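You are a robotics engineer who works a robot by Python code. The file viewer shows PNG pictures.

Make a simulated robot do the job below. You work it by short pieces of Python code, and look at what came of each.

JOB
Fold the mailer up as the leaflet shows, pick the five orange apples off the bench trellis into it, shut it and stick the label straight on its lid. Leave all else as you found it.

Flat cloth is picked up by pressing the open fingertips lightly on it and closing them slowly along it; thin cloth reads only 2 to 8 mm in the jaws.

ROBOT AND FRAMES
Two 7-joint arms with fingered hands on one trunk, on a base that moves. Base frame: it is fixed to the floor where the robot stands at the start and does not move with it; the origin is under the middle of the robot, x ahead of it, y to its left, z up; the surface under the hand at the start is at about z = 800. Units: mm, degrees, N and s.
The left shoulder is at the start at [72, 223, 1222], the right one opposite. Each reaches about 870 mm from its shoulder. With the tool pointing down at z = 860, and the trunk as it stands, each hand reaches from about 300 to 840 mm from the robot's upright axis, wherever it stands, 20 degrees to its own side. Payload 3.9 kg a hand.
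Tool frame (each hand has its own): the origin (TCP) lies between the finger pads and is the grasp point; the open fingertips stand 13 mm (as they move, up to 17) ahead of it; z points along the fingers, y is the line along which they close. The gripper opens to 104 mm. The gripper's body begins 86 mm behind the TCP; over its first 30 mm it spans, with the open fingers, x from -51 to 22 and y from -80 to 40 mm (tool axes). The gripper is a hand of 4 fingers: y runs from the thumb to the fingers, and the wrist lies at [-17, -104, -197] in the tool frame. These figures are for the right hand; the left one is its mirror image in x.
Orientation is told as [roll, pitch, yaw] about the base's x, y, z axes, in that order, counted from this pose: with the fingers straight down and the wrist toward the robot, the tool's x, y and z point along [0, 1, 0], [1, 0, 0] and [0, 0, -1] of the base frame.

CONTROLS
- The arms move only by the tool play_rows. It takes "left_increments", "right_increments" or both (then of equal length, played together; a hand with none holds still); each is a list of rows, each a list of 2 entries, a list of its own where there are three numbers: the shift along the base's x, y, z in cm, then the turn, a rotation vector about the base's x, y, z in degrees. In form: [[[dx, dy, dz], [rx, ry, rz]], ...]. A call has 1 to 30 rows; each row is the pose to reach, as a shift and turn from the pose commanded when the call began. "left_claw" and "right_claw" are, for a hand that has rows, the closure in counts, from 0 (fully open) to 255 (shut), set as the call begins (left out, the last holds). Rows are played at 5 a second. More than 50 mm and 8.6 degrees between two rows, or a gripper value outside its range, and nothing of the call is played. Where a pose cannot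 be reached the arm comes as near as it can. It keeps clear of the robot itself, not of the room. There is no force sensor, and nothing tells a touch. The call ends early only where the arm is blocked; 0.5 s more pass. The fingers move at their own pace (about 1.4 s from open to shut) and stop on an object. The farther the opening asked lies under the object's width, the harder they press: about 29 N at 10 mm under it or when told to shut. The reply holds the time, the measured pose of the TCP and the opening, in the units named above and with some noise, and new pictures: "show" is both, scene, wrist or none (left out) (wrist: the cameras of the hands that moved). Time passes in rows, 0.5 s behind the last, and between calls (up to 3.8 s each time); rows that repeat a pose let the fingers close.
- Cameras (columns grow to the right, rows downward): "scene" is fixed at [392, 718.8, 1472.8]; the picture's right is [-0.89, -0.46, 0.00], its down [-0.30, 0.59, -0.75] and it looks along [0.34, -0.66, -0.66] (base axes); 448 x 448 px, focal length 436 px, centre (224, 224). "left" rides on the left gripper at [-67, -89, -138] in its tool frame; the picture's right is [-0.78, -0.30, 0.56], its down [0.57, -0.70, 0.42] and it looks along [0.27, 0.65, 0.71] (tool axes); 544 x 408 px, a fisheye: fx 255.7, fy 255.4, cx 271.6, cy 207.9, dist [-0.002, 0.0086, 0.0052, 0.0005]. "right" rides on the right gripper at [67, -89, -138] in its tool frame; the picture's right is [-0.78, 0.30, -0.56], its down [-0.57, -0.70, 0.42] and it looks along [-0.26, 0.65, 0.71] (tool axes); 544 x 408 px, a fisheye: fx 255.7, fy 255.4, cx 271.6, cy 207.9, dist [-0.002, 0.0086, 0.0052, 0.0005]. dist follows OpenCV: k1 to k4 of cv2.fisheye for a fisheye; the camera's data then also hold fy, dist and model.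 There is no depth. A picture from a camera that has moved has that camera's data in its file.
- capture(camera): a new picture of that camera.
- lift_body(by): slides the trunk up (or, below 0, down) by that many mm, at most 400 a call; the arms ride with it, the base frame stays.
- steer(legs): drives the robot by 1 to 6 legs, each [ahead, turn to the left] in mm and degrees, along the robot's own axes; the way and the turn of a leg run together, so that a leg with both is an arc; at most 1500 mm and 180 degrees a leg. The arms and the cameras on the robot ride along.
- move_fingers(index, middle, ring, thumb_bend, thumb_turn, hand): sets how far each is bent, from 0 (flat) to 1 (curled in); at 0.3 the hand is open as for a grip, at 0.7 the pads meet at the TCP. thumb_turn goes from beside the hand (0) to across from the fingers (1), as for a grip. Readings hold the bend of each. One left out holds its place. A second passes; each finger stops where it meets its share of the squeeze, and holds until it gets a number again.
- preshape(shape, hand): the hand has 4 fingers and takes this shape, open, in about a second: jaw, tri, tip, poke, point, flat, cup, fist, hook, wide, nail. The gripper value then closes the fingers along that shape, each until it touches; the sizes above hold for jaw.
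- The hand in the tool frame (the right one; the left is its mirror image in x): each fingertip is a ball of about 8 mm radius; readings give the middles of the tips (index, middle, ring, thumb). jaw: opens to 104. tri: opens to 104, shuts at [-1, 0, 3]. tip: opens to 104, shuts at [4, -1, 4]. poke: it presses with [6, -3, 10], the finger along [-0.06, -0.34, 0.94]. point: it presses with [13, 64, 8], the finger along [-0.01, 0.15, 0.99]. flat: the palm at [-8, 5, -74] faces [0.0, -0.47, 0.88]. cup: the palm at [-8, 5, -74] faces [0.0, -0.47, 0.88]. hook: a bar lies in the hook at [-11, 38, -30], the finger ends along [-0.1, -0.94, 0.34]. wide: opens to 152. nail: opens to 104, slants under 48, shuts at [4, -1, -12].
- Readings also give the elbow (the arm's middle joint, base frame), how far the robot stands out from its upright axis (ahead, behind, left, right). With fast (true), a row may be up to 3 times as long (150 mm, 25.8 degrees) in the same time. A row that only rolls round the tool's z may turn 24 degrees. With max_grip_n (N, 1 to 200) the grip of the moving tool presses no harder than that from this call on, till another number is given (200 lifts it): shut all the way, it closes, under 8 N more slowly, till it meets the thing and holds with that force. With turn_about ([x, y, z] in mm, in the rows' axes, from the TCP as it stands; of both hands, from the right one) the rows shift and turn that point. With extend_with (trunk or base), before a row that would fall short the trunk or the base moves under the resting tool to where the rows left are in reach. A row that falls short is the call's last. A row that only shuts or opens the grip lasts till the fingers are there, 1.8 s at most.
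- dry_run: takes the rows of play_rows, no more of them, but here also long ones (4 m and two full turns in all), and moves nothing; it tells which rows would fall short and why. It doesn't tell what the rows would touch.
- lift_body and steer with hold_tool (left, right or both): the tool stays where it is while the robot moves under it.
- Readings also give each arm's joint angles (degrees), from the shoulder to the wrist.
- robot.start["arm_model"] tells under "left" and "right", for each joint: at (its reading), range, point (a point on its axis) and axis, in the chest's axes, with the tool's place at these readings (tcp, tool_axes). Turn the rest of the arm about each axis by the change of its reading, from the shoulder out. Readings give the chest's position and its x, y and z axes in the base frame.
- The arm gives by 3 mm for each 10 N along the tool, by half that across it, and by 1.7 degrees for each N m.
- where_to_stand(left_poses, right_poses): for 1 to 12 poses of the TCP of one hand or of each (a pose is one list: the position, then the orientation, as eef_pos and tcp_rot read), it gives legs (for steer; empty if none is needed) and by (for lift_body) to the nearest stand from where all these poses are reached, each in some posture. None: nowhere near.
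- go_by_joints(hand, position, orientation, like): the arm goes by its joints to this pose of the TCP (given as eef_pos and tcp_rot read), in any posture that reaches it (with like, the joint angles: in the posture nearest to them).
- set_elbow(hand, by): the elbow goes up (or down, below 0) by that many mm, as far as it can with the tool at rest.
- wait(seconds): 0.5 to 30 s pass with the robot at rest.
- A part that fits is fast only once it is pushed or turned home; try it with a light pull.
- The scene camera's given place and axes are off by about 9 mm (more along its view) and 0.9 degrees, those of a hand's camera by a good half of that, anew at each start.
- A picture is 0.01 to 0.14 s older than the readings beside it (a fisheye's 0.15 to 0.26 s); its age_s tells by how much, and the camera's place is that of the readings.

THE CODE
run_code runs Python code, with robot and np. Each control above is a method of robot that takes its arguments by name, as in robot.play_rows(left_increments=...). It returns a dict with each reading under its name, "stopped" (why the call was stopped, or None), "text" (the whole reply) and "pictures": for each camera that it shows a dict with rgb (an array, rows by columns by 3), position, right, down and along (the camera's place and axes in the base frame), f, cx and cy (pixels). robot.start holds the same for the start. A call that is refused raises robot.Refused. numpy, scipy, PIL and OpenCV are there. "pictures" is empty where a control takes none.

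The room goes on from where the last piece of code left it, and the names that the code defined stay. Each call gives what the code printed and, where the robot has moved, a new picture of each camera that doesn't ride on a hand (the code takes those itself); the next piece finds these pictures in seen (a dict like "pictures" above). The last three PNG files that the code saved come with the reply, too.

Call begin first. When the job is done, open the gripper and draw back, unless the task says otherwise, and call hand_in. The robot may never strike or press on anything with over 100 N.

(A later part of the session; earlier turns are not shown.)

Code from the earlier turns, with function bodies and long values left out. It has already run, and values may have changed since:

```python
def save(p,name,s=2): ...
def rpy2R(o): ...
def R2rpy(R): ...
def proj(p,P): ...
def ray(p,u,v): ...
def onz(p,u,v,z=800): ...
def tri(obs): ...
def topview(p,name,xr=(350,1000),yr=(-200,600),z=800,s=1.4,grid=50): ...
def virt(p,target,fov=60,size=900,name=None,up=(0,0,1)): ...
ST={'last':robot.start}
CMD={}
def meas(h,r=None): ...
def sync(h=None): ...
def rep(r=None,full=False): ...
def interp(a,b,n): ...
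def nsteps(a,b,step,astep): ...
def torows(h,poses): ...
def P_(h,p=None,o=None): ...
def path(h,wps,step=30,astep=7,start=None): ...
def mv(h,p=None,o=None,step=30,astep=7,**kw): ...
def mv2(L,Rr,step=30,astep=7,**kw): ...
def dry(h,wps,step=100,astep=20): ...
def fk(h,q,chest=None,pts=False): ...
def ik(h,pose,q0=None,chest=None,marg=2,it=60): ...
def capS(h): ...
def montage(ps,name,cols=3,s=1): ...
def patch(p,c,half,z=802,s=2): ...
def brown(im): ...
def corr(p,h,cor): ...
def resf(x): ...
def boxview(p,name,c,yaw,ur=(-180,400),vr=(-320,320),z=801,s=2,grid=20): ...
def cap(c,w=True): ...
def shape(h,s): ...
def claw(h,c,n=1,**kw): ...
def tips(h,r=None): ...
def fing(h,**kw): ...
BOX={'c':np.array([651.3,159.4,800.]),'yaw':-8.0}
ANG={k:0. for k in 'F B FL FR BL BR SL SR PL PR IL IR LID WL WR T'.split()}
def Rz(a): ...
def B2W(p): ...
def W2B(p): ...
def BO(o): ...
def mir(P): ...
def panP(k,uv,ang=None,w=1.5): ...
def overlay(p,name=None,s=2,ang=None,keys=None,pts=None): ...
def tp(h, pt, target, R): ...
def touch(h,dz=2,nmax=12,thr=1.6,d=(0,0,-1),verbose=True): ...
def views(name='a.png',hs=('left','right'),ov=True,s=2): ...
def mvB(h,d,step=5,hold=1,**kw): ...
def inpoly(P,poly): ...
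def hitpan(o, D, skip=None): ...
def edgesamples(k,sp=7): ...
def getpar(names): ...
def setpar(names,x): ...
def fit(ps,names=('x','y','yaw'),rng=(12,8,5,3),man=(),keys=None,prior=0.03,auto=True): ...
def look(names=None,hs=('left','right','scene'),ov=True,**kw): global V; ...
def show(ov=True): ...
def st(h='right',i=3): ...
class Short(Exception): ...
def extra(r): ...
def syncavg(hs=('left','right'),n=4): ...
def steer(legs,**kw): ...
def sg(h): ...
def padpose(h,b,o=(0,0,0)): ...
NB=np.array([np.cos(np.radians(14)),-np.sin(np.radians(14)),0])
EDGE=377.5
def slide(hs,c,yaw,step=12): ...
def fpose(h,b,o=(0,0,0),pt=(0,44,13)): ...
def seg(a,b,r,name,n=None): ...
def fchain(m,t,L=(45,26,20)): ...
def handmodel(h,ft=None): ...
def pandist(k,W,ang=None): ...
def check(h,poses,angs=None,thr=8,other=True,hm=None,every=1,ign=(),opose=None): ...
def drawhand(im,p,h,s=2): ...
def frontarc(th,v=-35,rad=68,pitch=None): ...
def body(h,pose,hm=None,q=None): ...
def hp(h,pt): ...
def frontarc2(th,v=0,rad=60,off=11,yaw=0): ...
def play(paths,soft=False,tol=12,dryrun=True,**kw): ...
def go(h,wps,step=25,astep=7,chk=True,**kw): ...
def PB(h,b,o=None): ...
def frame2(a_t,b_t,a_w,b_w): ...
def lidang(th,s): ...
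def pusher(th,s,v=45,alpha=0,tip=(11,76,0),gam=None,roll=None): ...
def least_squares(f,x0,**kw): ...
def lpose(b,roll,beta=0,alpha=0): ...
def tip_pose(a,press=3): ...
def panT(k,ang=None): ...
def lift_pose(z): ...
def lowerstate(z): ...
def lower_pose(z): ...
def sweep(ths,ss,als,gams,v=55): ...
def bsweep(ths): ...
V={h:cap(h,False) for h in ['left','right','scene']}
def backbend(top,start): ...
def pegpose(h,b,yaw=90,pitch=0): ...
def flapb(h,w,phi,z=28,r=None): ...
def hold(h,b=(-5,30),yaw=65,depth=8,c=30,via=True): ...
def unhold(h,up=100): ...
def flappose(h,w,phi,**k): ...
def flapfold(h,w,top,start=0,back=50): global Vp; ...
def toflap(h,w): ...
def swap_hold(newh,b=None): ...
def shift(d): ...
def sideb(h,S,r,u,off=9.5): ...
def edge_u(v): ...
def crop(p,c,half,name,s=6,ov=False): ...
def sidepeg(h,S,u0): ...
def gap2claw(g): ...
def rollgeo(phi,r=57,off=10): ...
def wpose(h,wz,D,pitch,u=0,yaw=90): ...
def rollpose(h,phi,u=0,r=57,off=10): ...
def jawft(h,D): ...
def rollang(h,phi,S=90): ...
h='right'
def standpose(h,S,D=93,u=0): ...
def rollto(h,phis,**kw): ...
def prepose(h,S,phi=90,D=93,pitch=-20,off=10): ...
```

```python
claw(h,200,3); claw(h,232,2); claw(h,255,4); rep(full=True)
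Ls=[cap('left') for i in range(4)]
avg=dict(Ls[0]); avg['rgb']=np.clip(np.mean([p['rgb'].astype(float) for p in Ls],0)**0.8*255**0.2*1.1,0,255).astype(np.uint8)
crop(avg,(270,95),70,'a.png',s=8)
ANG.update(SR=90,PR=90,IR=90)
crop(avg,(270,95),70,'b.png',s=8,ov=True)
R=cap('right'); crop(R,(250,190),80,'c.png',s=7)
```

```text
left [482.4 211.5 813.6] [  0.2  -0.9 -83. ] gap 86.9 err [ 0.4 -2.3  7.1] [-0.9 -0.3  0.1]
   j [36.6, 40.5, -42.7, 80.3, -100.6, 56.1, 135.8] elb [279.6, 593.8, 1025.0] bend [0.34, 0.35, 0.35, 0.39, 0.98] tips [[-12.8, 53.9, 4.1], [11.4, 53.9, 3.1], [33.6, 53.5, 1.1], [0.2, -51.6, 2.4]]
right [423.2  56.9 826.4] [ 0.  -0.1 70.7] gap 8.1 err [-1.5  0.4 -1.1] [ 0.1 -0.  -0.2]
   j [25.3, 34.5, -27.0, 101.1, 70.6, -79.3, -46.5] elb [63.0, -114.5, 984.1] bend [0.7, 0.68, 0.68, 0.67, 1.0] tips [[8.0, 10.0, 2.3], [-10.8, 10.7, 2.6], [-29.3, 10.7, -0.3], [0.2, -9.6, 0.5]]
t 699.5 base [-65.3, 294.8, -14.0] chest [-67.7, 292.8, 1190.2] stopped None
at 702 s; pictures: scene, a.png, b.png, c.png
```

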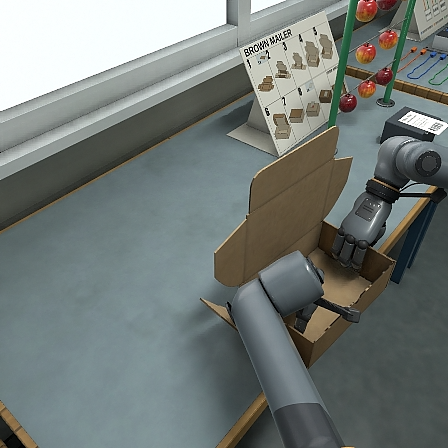

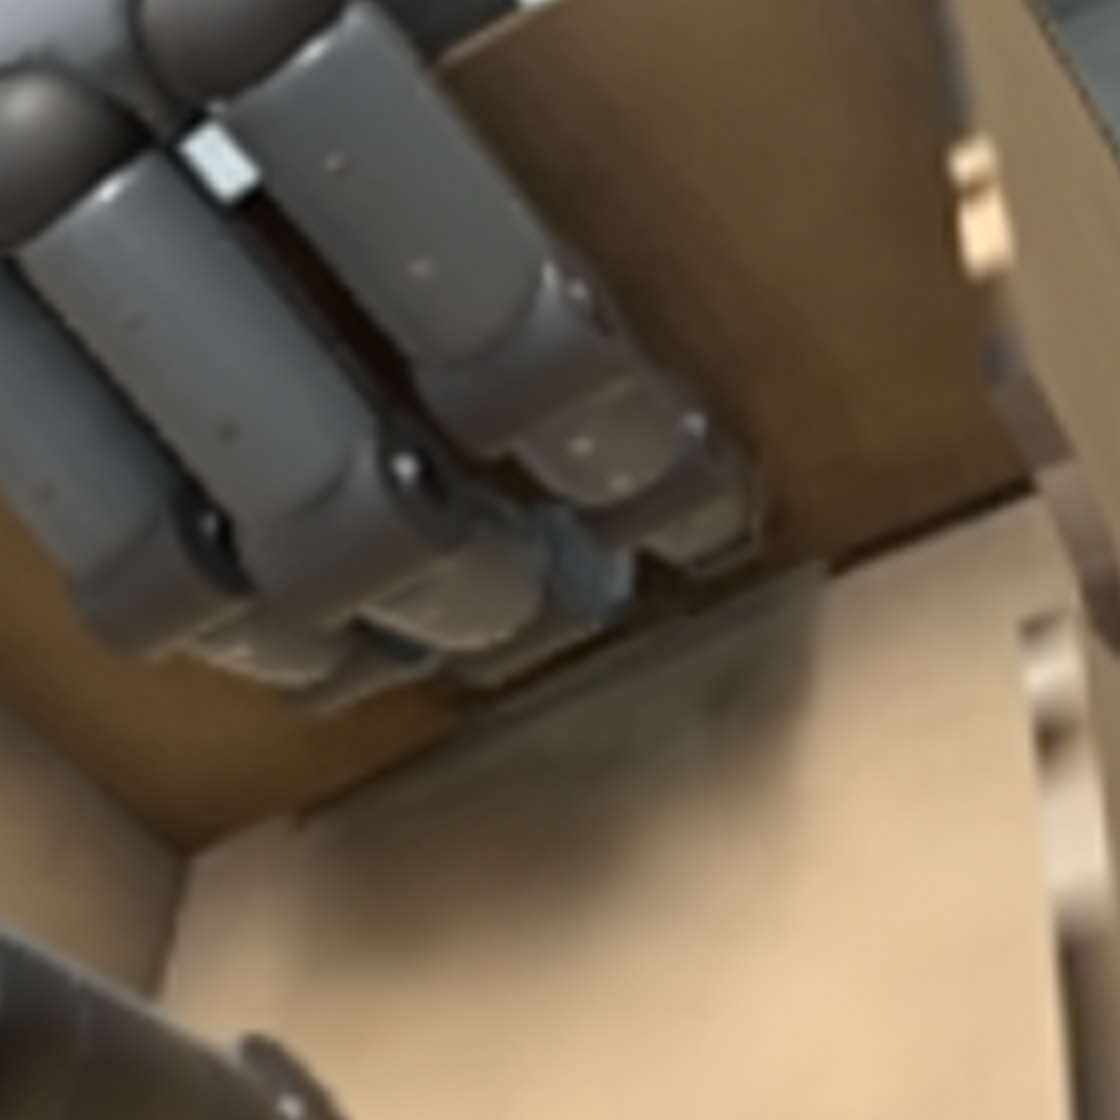

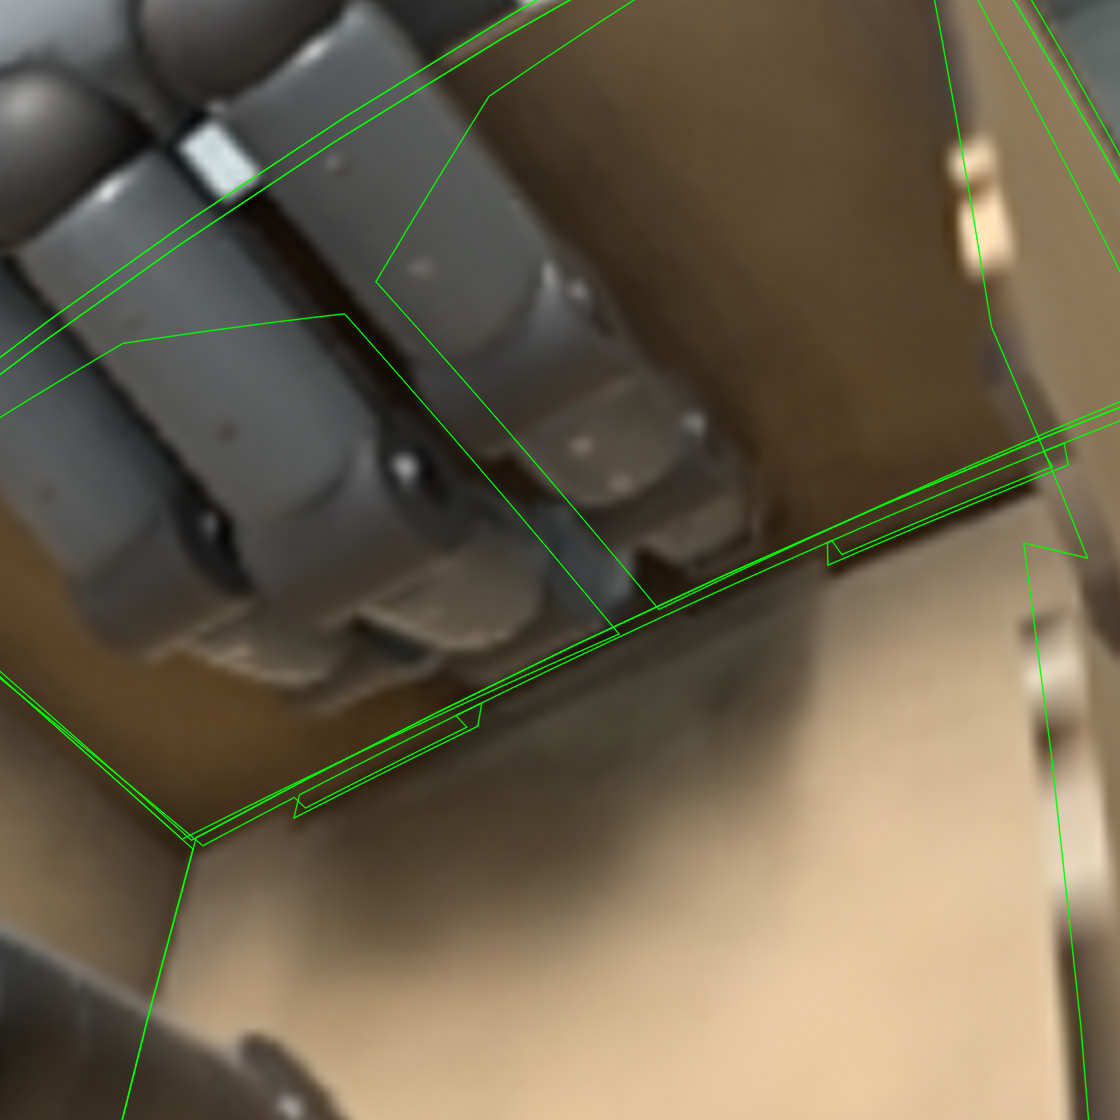

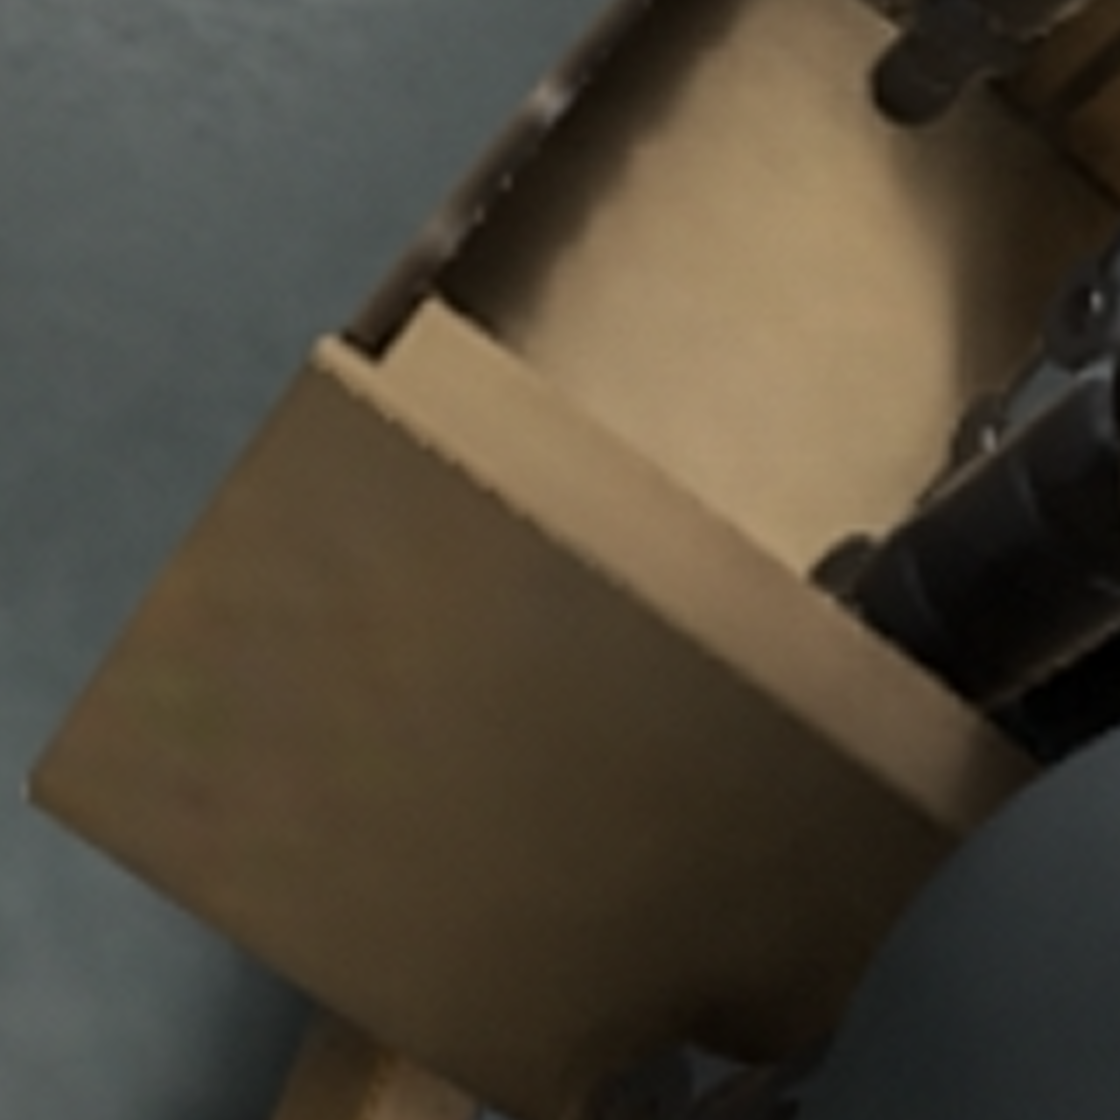

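```python
mvB(h,[0,0,-6],step=1.5,hold=2); rep()
Ls=[cap('left') for i in range(2)]
avg=dict(Ls[0]); avg['rgb']=np.clip(np.mean([p['rgb'].astype(float) for p in Ls],0)**0.8*255**0.2*1.1,0,255).astype(np.uint8)
crop(avg,(270,95),70,'a.png',s=8)
claw(h,215,3); claw(h,150,3); robot.wait(seconds=1); rep()
Ls=[cap('left') for i in range(2)]
avg=dict(Ls[0]); avg['rgb']=np.clip(np.mean([p['rgb'].astype(float) for p in Ls],0)**0.8*255**0.2*1.1,0,255).astype(np.uint8)
crop(avg,(270,95),70,'b.png',s=8)
```

```text
left [482.4 211.9 813.8] [  0.4  -0.9 -83.1] gap 88.4 err [ 0.4 -1.9  7.3] [-0.8 -0.5  0. ]
right [423.4  56.3 825.4] [-0.1  0.  71. ] gap 7.9 err [-1.3 -0.2  3.9] [-0.  -0.1  0.1]
t 703.3 base [-65.3, 294.8, -14.0] chest [-66.5, 293.7, 1189.4] stopped None
left [482.4 211.7 814.1] [  0.3  -1.1 -83.1] gap 88.9 err [ 0.4 -2.1  7.6] [-1.1 -0.4  0. ]
right [423.4  58.1 821.4] [ 0.1  0.1 70.9] gap 42.9 err [-1.3  1.6 -0.1] [-0.1  0.1 -0. ]
t 707.6 base [-65.3, 294.8, -14.0] chest [-67.1, 293.8, 1189.3] stopped None
at 710 s; pictures: scene, a.png, b.png
```

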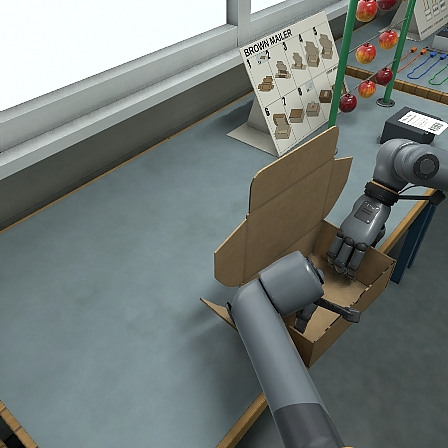

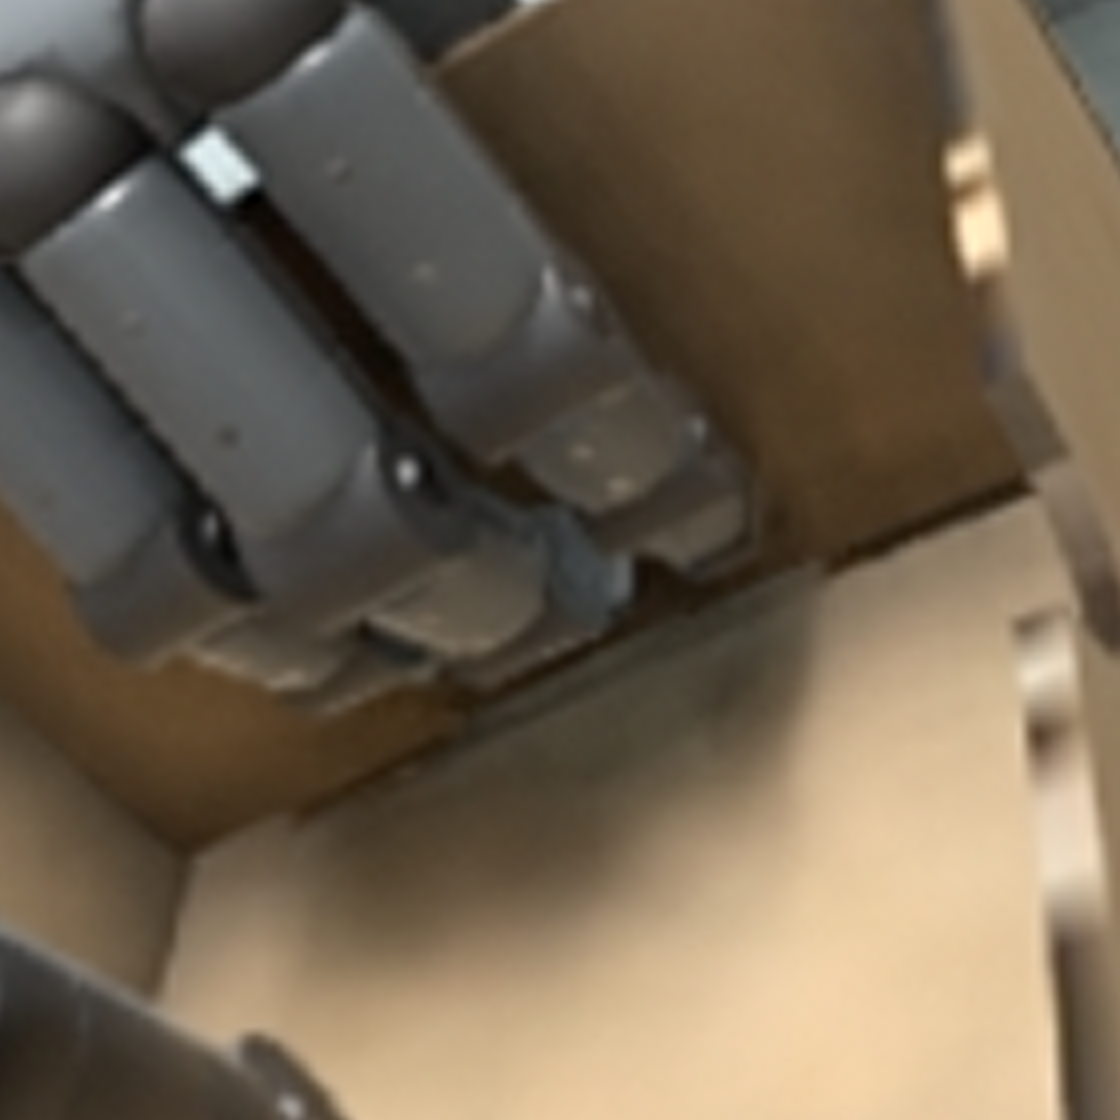

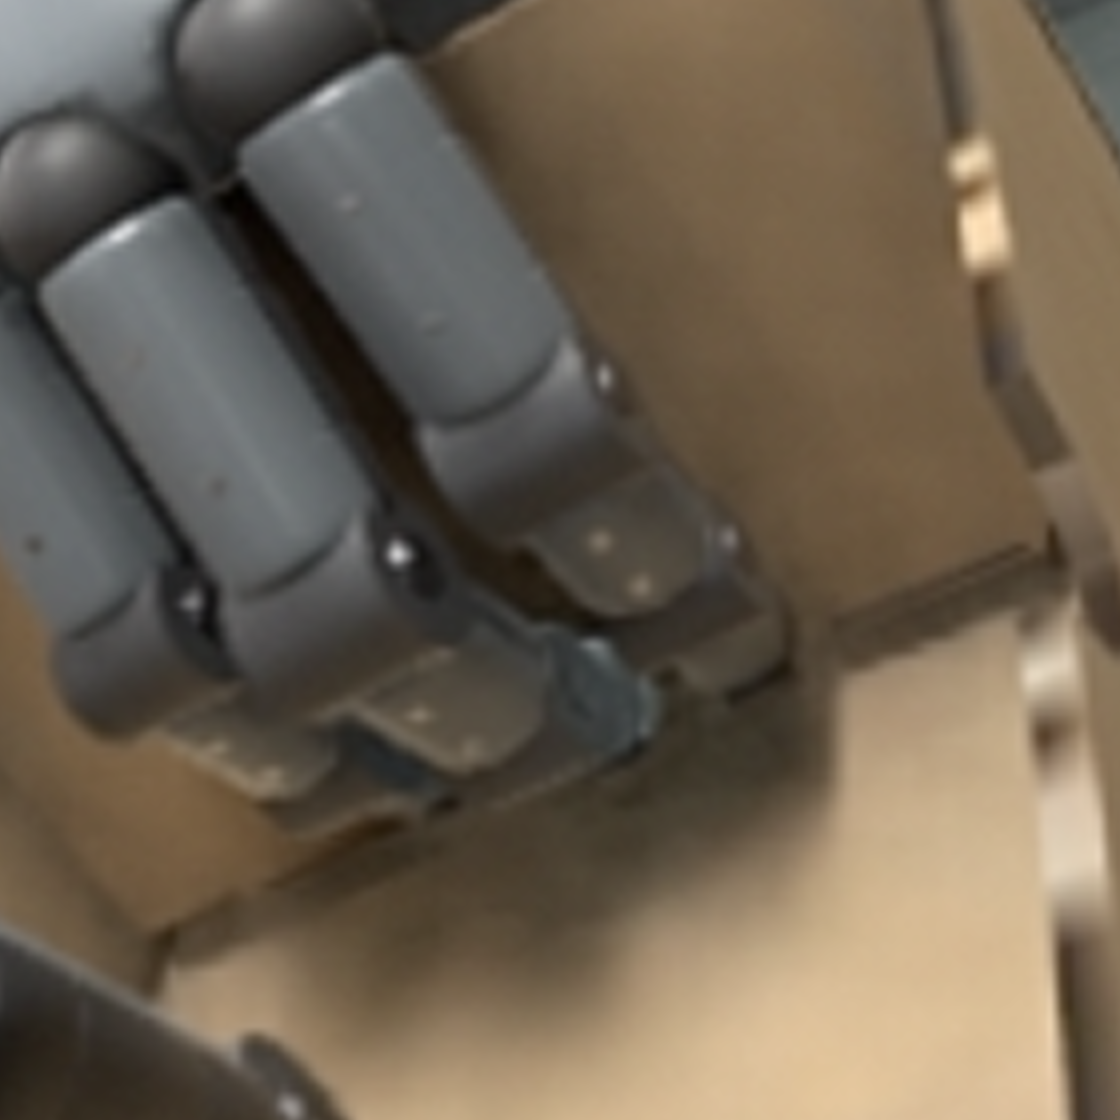

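```python
mvB(h,[0,0,3],step=3,hold=0); claw(h,200,2); claw(h,226,3); rep()
BOX['c']=BOX['c']+Rz(BOX['yaw'])@[0,3,0]
unhold('left',100)
syncavg(('left',),2)
def campose(h,pos,target,R0,w=0.0):
    # tool pose with given rotation whose camera sits at pos
    return tp(h,hp(h,(67,-89,-138)),B2W(pos),R0)
look(hs=('left','scene'))
print(W2B(V['left']['position']))
# candidate views
for o in ([0,0,-65],[0,-20,-65],[0,-30,-45],[0,-40,-60]):
    R=BO(o); ax=R@np.array([0.27,0.65,0.71]); print(o,np.round(Rz(-BOX['yaw'])@ax,2),np.round(Rz(-BOX['yaw'])@R@np.array([-67,-89,-138])))
```

```text
left [482.4 211.8 813.8] [  0.4  -1.1 -83.1] gap 87.7 err [ 0.4 -2.   7.3] [-1.  -0.5  0. ]
right [424.4  56.9 825. ] [ 0.3  0.1 70.9] gap 13.8 err [-0.3  0.4  0.5] [ 0.   0.3 -0. ]
t 713.2 base [-65.3, 294.8, -14.0] chest [-67.1, 293.3, 1189.3] stopped None
[-101.2   91.3  230.7]
[0, 0, -65] [ 0.5 -0.5 -0.7] [-98.  52. 138.]
[0, -20, -65] [ 0.6 -0.7 -0.4] [-116.   90.   99.]
[0, -30, -45] [ 0.8 -0.5 -0.3] [-151.   56.   75.]
[0, -40, -60] [ 0.7 -0.7 -0.1] [-136.  102.   49.]
at 717 s; pictures: scene, left.png, scene.png
```

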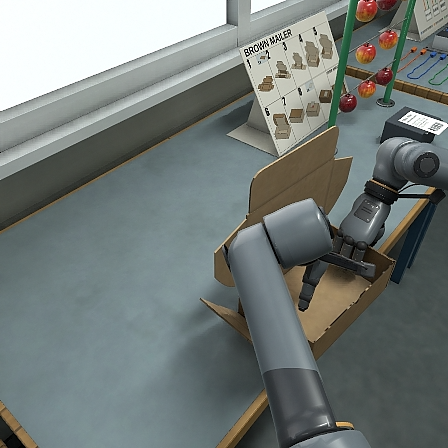

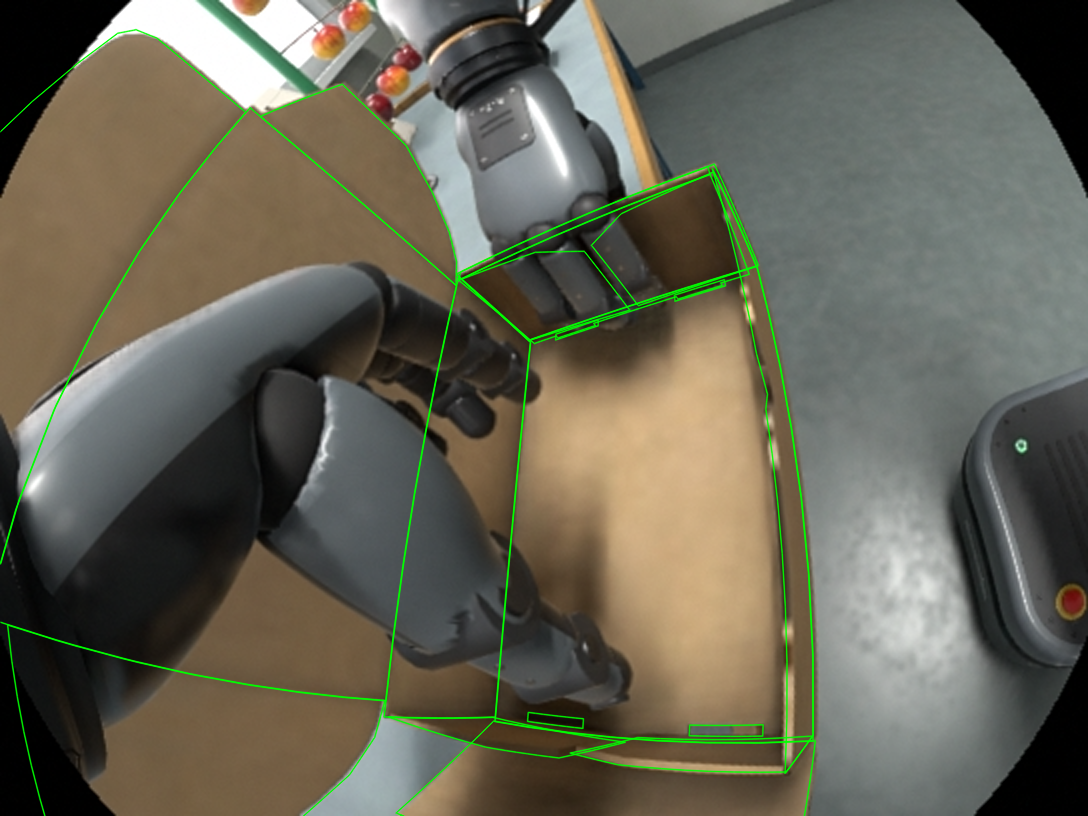

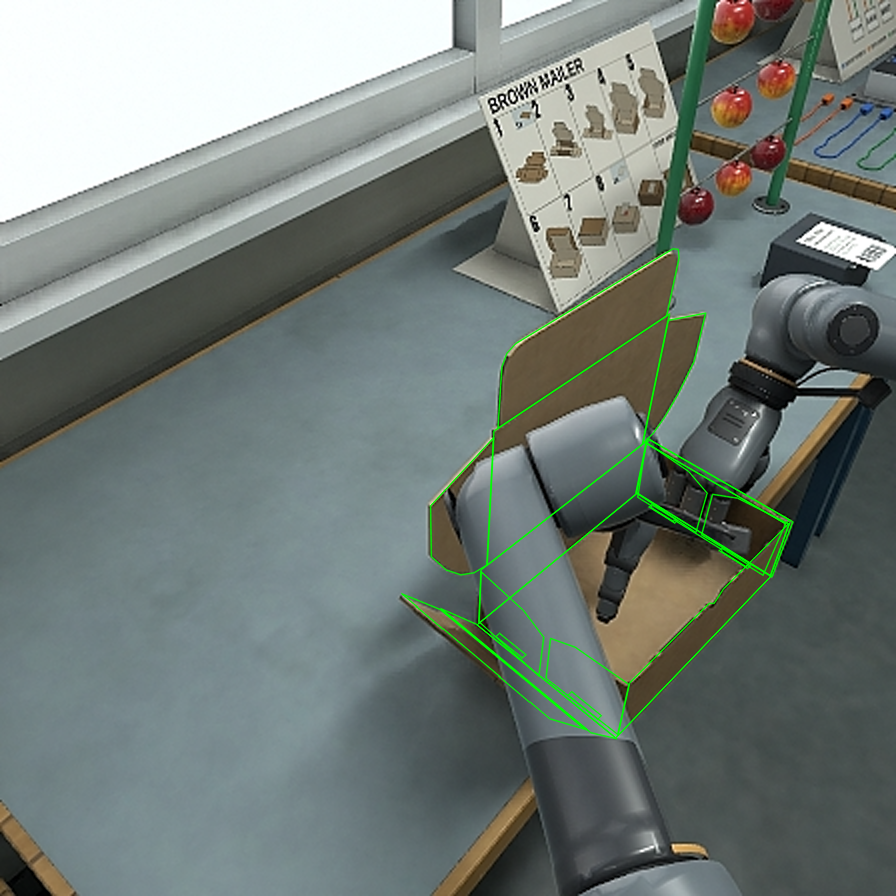

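```python
L='left'
p1=campose(L,(-65,238,205),None,BO([0,0,0])); p2=campose(L,(-110,228,178),None,BO([0,0,0]))
w=path(L,[PB(L,[-15,52,185],[0,0,-65]),PB(L,[-20,300,190],[0,0,-30]),(p1[0]+[0,0,100],p1[1]),p1],25,7)
check(L,w); play({L:w})
A=cap(L); 
go(L,[p2]); Bp=cap(L)
tb=panP('IL',[(-43,288)])[0]
virt(A,tb,50,800,'a.png'); virt(Bp,tb,50,800,'b.png'); save(Bp,'c.png')
```

```text
check left 23 {} q [  16.   22.   16.   93. -152.   78.  166.]
check left 3 {} q [   6.   24.   13.  101. -149.   74.  169.]
at 725 s; pictures: scene, a.png, b.png, c.png
```

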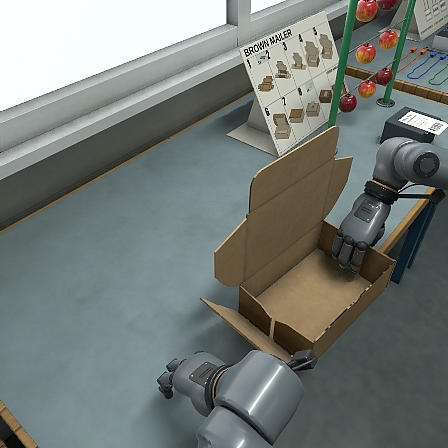

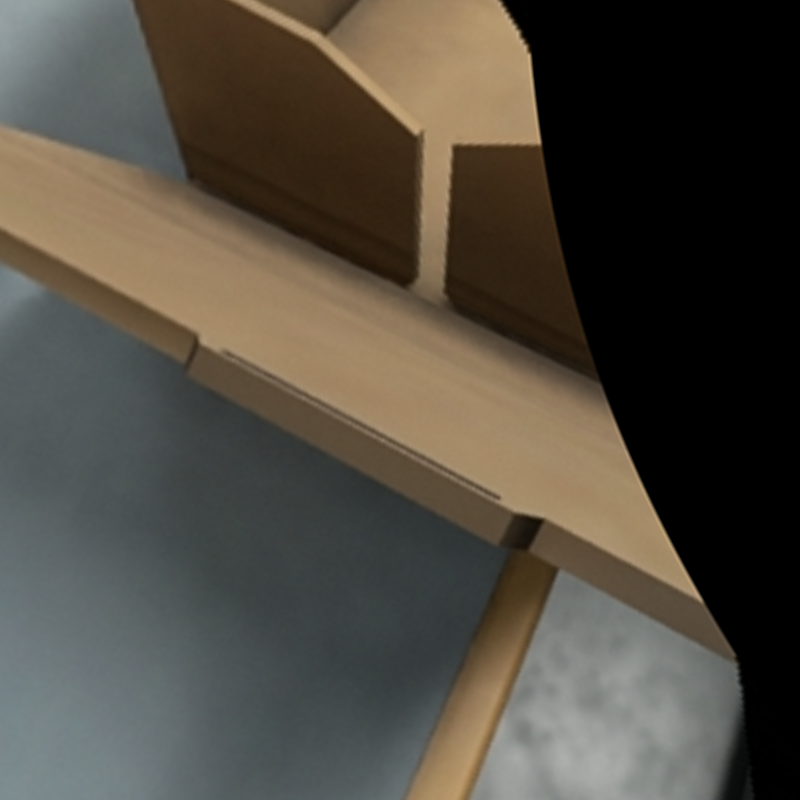

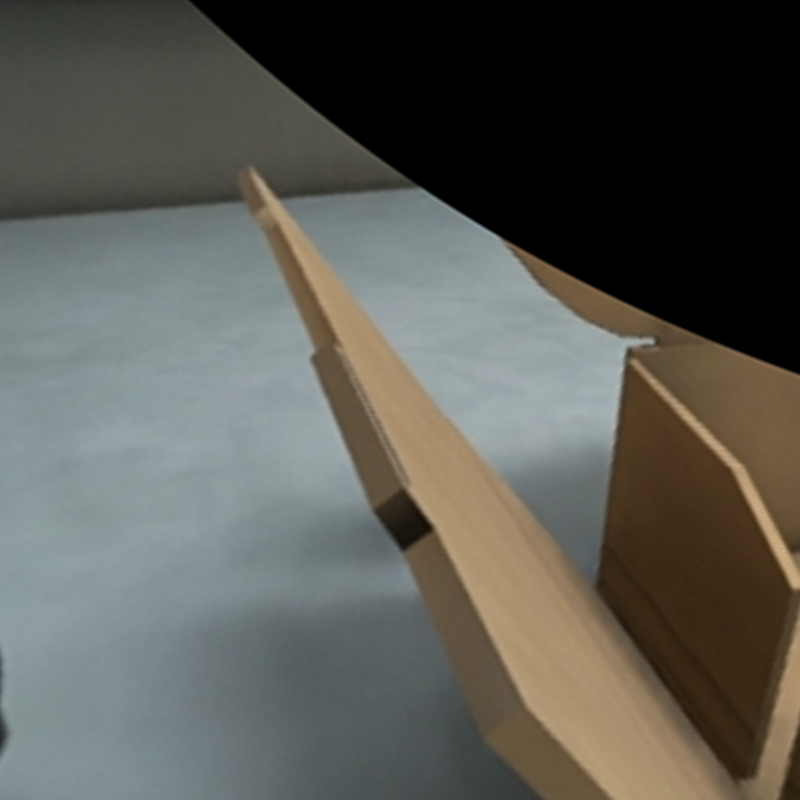

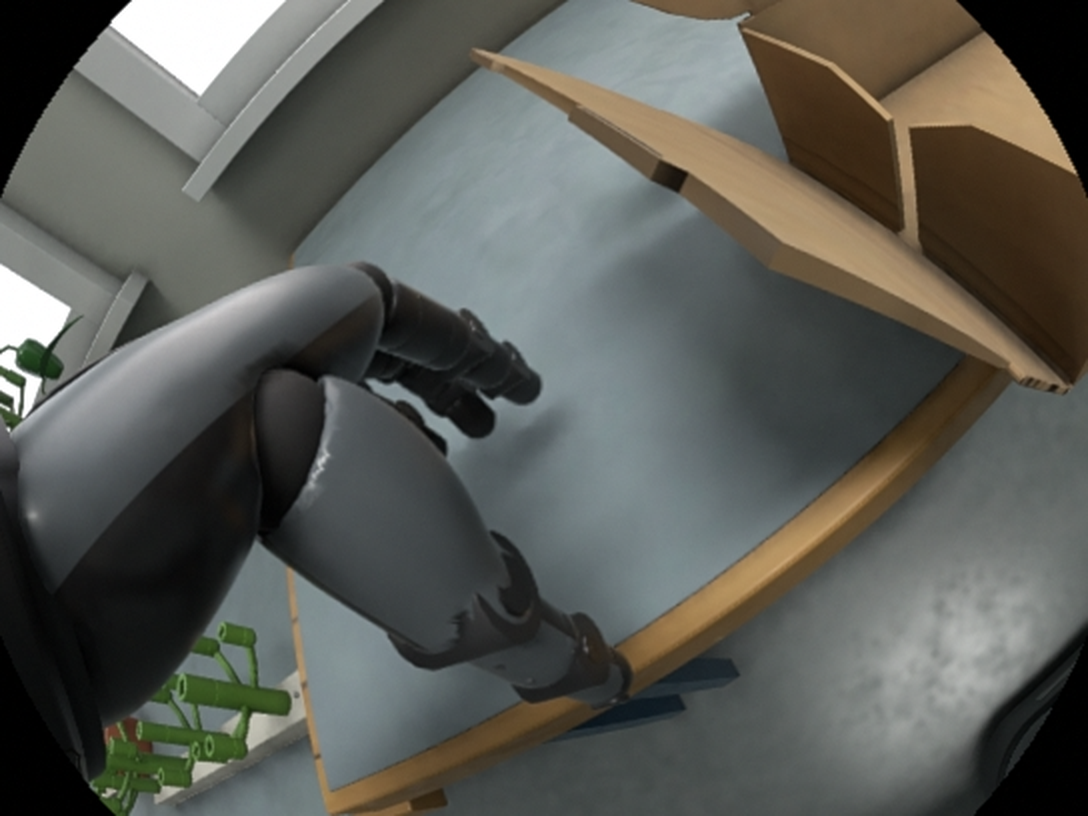

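```python
go(L,[(CMD[L][0]+[0,0,130],CMD[L][1]),PB(L,[-60,260,200],[0,0,-40])])
shape(L,'point'); fing(L,index=0.25); fing(L,index=0.25)
print(ST['last']['left_fingertips'])
TIP=np.array(ST['last']['left_fingertips'][0])
def tippose(h,b,yaw,pitch,tip=None,roll=0): return tp(h,TIP if tip is None else tip,B2W(b),BO([roll,pitch,-sg(h)*yaw]))
for yaw in (20,45,70,90):
  for pitch in (-15,0,15):
    ps=tippose(L,[-58,-121.5,90],yaw,pitch); print(yaw,pitch,end=' '); 
    check(L,path(L,[ps],40,15),every=100,thr=3); 
    print('    ',robot.dry_run(left_increments=torows(L,[ps]))['text'][:110].split('\n')[0])
```

```text
check left 12 {} q [  20.   28.   22.  104. -126.  105.  141.]
[[-12.8, 62.9, 1.2], [10.2, -6.8, -56.3], [29.9, -8.9, -61.0], [-19.2, 31.4, -25.5]]
20 -15 check left 10 {'IK': (-43.2, 9), 'SR/indextip': (0.6, 9), 'PR/indextip': (0.0, 9), 'IR/indextip': (0.6, 9), 'other:palm/index2': (21.6, 9)} q [  -8.    5.  -23.  122. -162.   60.  170.]
     left hand would fall short: row 1 (row 1: joint 5, 7 at its end (1 is at the shoulder); short by 91.0 mm and 6
20 0 check left 10 {'IK': (-54.5, 9), 'SR/indextip': (0.6, 9), 'PR/indextip': (0.0, 9), 'IR/indextip': (0.6, 9), 'other:palm/index2': (17.0, 9)} q [   3.   -0.  -19.  118. -162.   83.  170.]
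     left hand would fall short: row 1 (row 1: joint 5, 7 at its end (1 is at the shoulder); short by 103.0 mm and 
20 15 check left 10 {'IK': (-65.7, 9), 'SR/indextip': (0.6, 9), 'PR/indextip': (0.0, 9), 'IR/indextip': (0.6, 9), 'other:palm/index1': (11.1, 9)} q [  17.   -4.  -15.  109. -162.  101.  170.]
     left hand would fall short: row 1 (row 1: joint 5, 7 at its end (1 is at the shoulder); short by 112.0 mm and 
45 -15 check left 9 {'SR/indextip': (0.6, 8), 'PR/indextip': (0.0, 8), 'IR/indextip': (0.6, 8), 'other:palm/index2': (19.6, 8)} q [   1.    7.  -20.  115. -150.   67.  153.]
     every row is in reach
45 0 check left 9 {'SR/indextip': (0.6, 8), 'PR/indextip': (0.0, 8), 'IR/indextip': (0.6, 8), 'other:palm/index2': (16.3, 8)} q [  16.    9.  -22.  112. -153.   86.  167.]
     every row is in reach
45 15 check left 9 {'SR/indextip': (0.6, 8), 'PR/indextip': (0.0, 8), 'IR/indextip': (0.6, 8), 'other:palm/index1': (11.2, 8)} q [  29.    5.  -23.  102. -156.  103.  170.]
     every row is in reach
70 -15 check left 9 {'SR/indextip': (0.6, 8), 'PR/indextip': (0.0, 8), 'IR/indextip': (0.6, 8), 'other:palm/ring1': (16.7, 8)} q [  14.    7.  -13.   97. -127.   77.  126.]
     every row is in reach
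70 0 check left 9 {'SR/indextip': (0.6, 8), 'PR/indextip': (0.0, 8), 'IR/indextip': (0.6, 8), 'other:palm/ring1': (11.4, 8)} q [  25.   10.  -18.   97. -135.   88.  139.]
     every row is in reach
70 15 check left 9 {'SR/indextip': (0.6, 8), 'PR/indextip': (0.0, 8), 'IR/indextip': (0.6, 8), 'other:palm/ring1': (7.5, 8)} q [  37.   10.  -24.   91. -139.   99.  148.]
     every row is in reach
90 -15 check left 9 {'SR/indextip': (0.6, 8), 'PR/indextip': (0.0, 8), 'IR/indextip': (0.6, 8), 'other:palm/middle1': (2.4, 8)} q [  27.    6.  -11.   79. -117.   88.  108.]
     every row is in reach
90 0 check left 9 {'SR/indextip': (0.6, 8), 'PR/indextip': (0.0, 8), 'IR/indextip': (0.6, 8), 'other:palm/middle1': (-1.0, 8)} q [  34.    9.  -18.   81. -125.   93.  119.]
     every row is in reach
90 15 check left 9 {'SR/indextip': (0.6, 8), 'PR/indextip': (0.0, 8), 'IR/indextip': (0.6, 8), 'other:palm/ring1': (-0.8, 8)} q [  43.   10.  -24.   80. -132.  100.  127.]
     every row is in reach
at 731 s; pictures: scene
```

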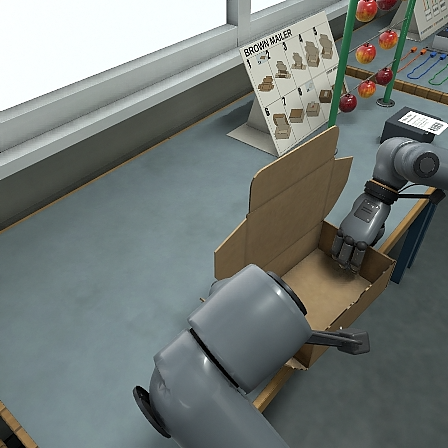

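```python
claw(h,255,3)
c2=BOX['c'][:2]+NB[:2]*75
print(c2@NB[:2]-EDGE)
slide(['right'],c2,-14,step=8)
claw(h,226,2)
shift(75)
look(['x','y','yaw'],hs=('left','right','scene'),rng=(6,3),keys=['LID','T','WL','WR','F','base','SL','IL','B']); rep(full=True); print(W2B(meas(h)[0]))
```

```text
117.79148104267534
[] None [10.0, 276.1, -14.1]
fit {'x': 554.0, 'y': 150.0, 'yaw': -16.6} med res 0.49 {'T': 53, 'WR': 38, 'F': 69, 'base': 55, 'SL': 12, 'IL': 37, 'LID': 4, 'WL': 45, 'B': 2}
left [ 503.6  435.2 1000.8] [  0.1   0.  -58.8] gap 27.5 err [-0. -0.  0.] [-0. -0.  0.]
   j [7.9, 30.9, 25.5, 118.4, -117.2, 106.0, 145.9] elb [232.2, 613.8, 953.5] bend [0.27, 1.0, 1.0, 1.0, 0.87] tips [[-12.8, 62.9, 1.2], [10.2, -6.8, -56.3], [29.9, -8.9, -61.0], [-19.2, 31.4, -25.5]]
right [507.4  36.2 823.9] [ 0.1  0.1 76.2] gap 9.9 err [-0.  0.  0.] [-0.  0. -0.]
   j [28.9, 33.6, -27.8, 95.9, 73.7, -81.5, -53.0] elb [153.7, -128.0, 988.8] bend [0.66, 0.67, 0.68, 0.66, 1.0] tips [[8.1, 12.5, 3.5], [-10.6, 13.1, 4.2], [-29.6, 9.9, 0.2], [1.3, -14.8, 3.0]]
t 740.3 base [9.8, 276.2, -14.1] chest [7.3, 274.4, 1189.9] stopped None
[ -12.1 -122.3   23.9]
at 740 s; pictures: scene, left.png, right.png, scene.png
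```

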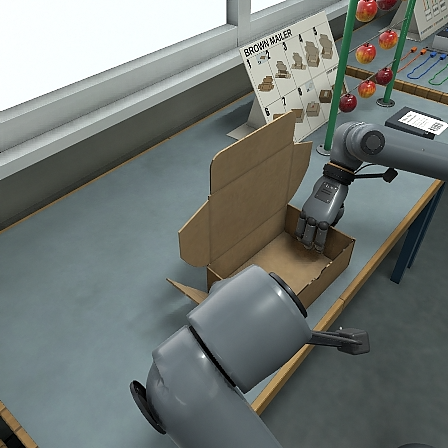

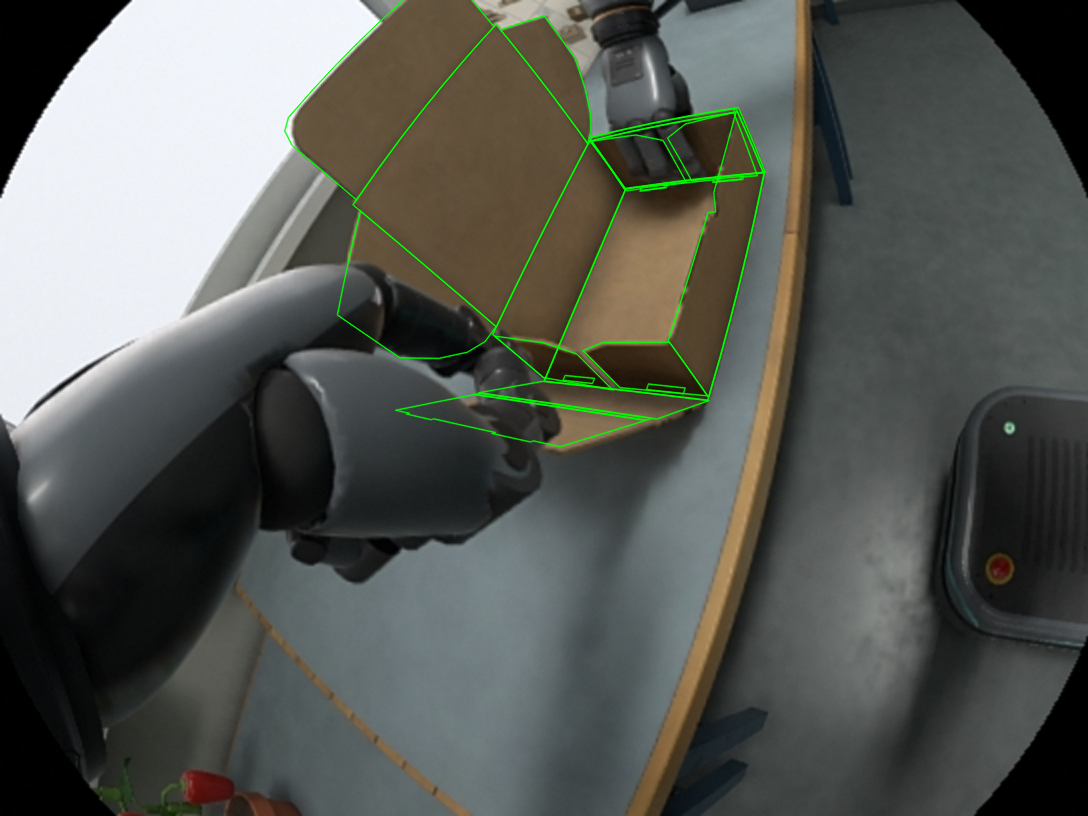

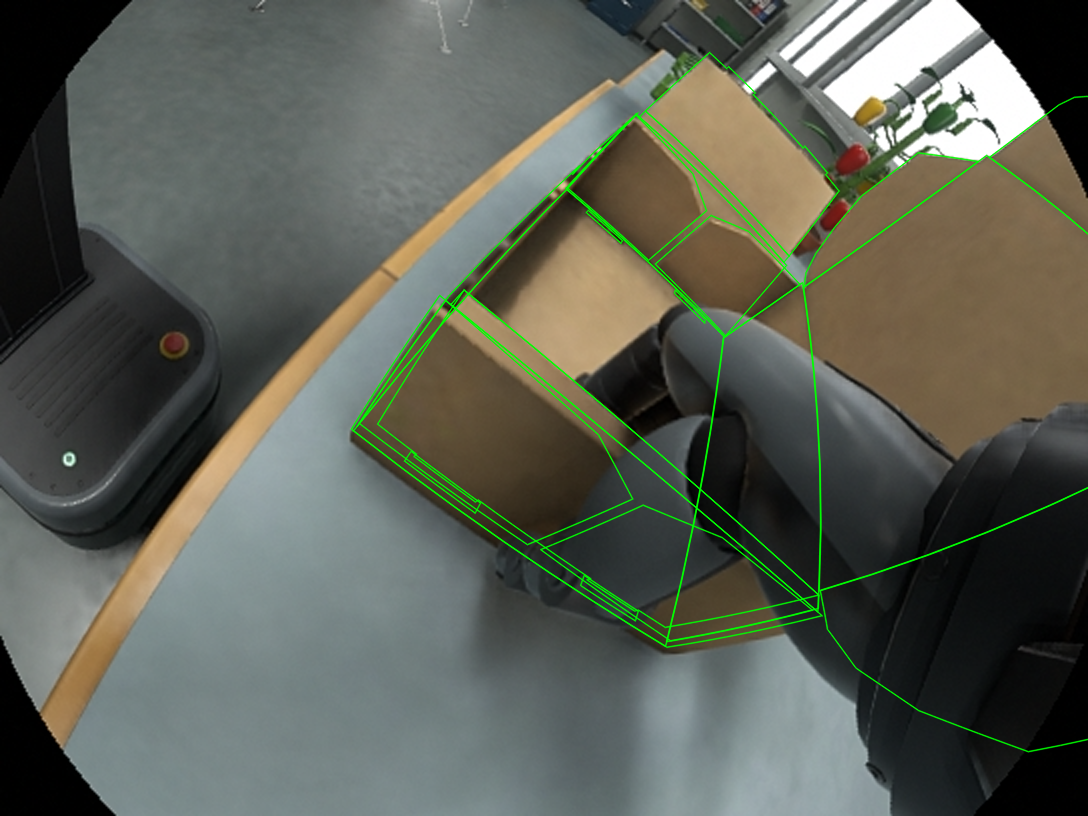

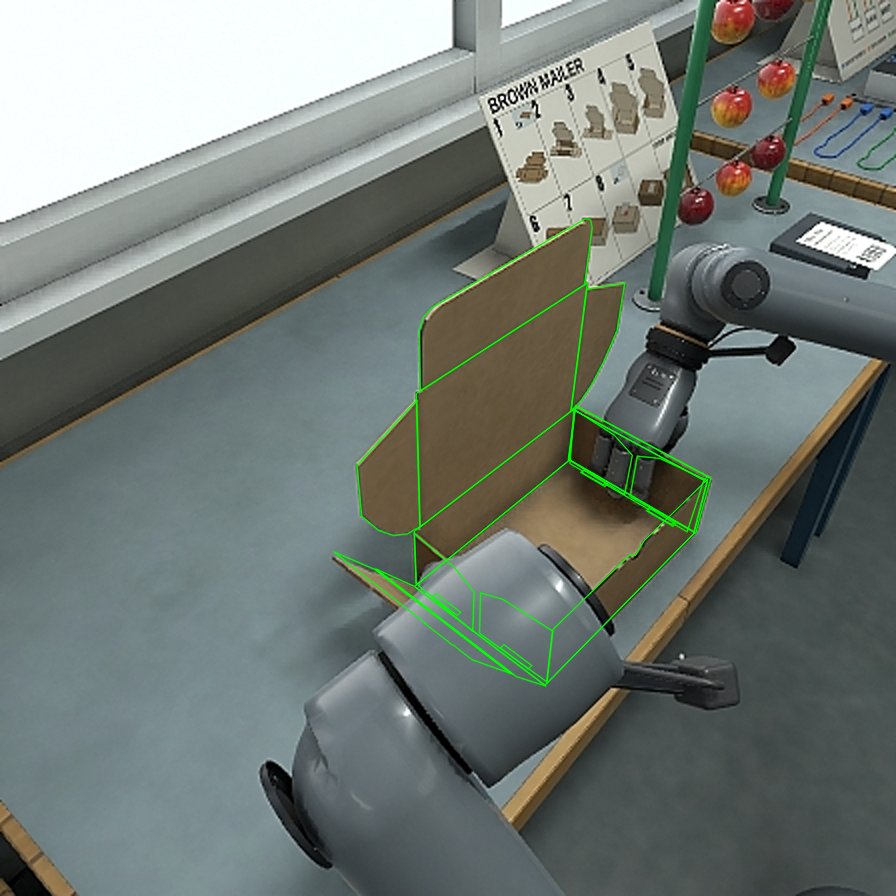

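```python
w=path(L,[tippose(L,[-70,60,200],50,0),tippose(L,[-62,-122.5,130],50,0),tippose(L,[-60,-122.5,98],50,0)],20,6)
check(L,w); play({L:w})
look(hs=('left','right'),ov=False); print(W2B(tips(L)[0])); rep()
```

```text
check left 20 {'other:palm/indextip': (19.6, 17), 'other:palm/index2': (16.1, 19)} q [  21.   11.  -22.  109. -148.   86.  166.]
[ -60.1 -123.4   99.4]
left [447.9 111.7 900.3] [  0.1  -0.3 -66.7] gap 27.5 err [-0.3 -0.8  1.1] [-0.2 -0.2 -0.1]
right [507.4  36.  823.9] [ 0.1  0.1 76.2] gap 9.8 err [-0.  -0.2  0. ] [-0.  0. -0.]
t 745.3 base [9.8, 276.2, -14.1] chest [7.6, 275.7, 1192.1] stopped None
at 745 s; pictures: scene, left.png, right.png
```

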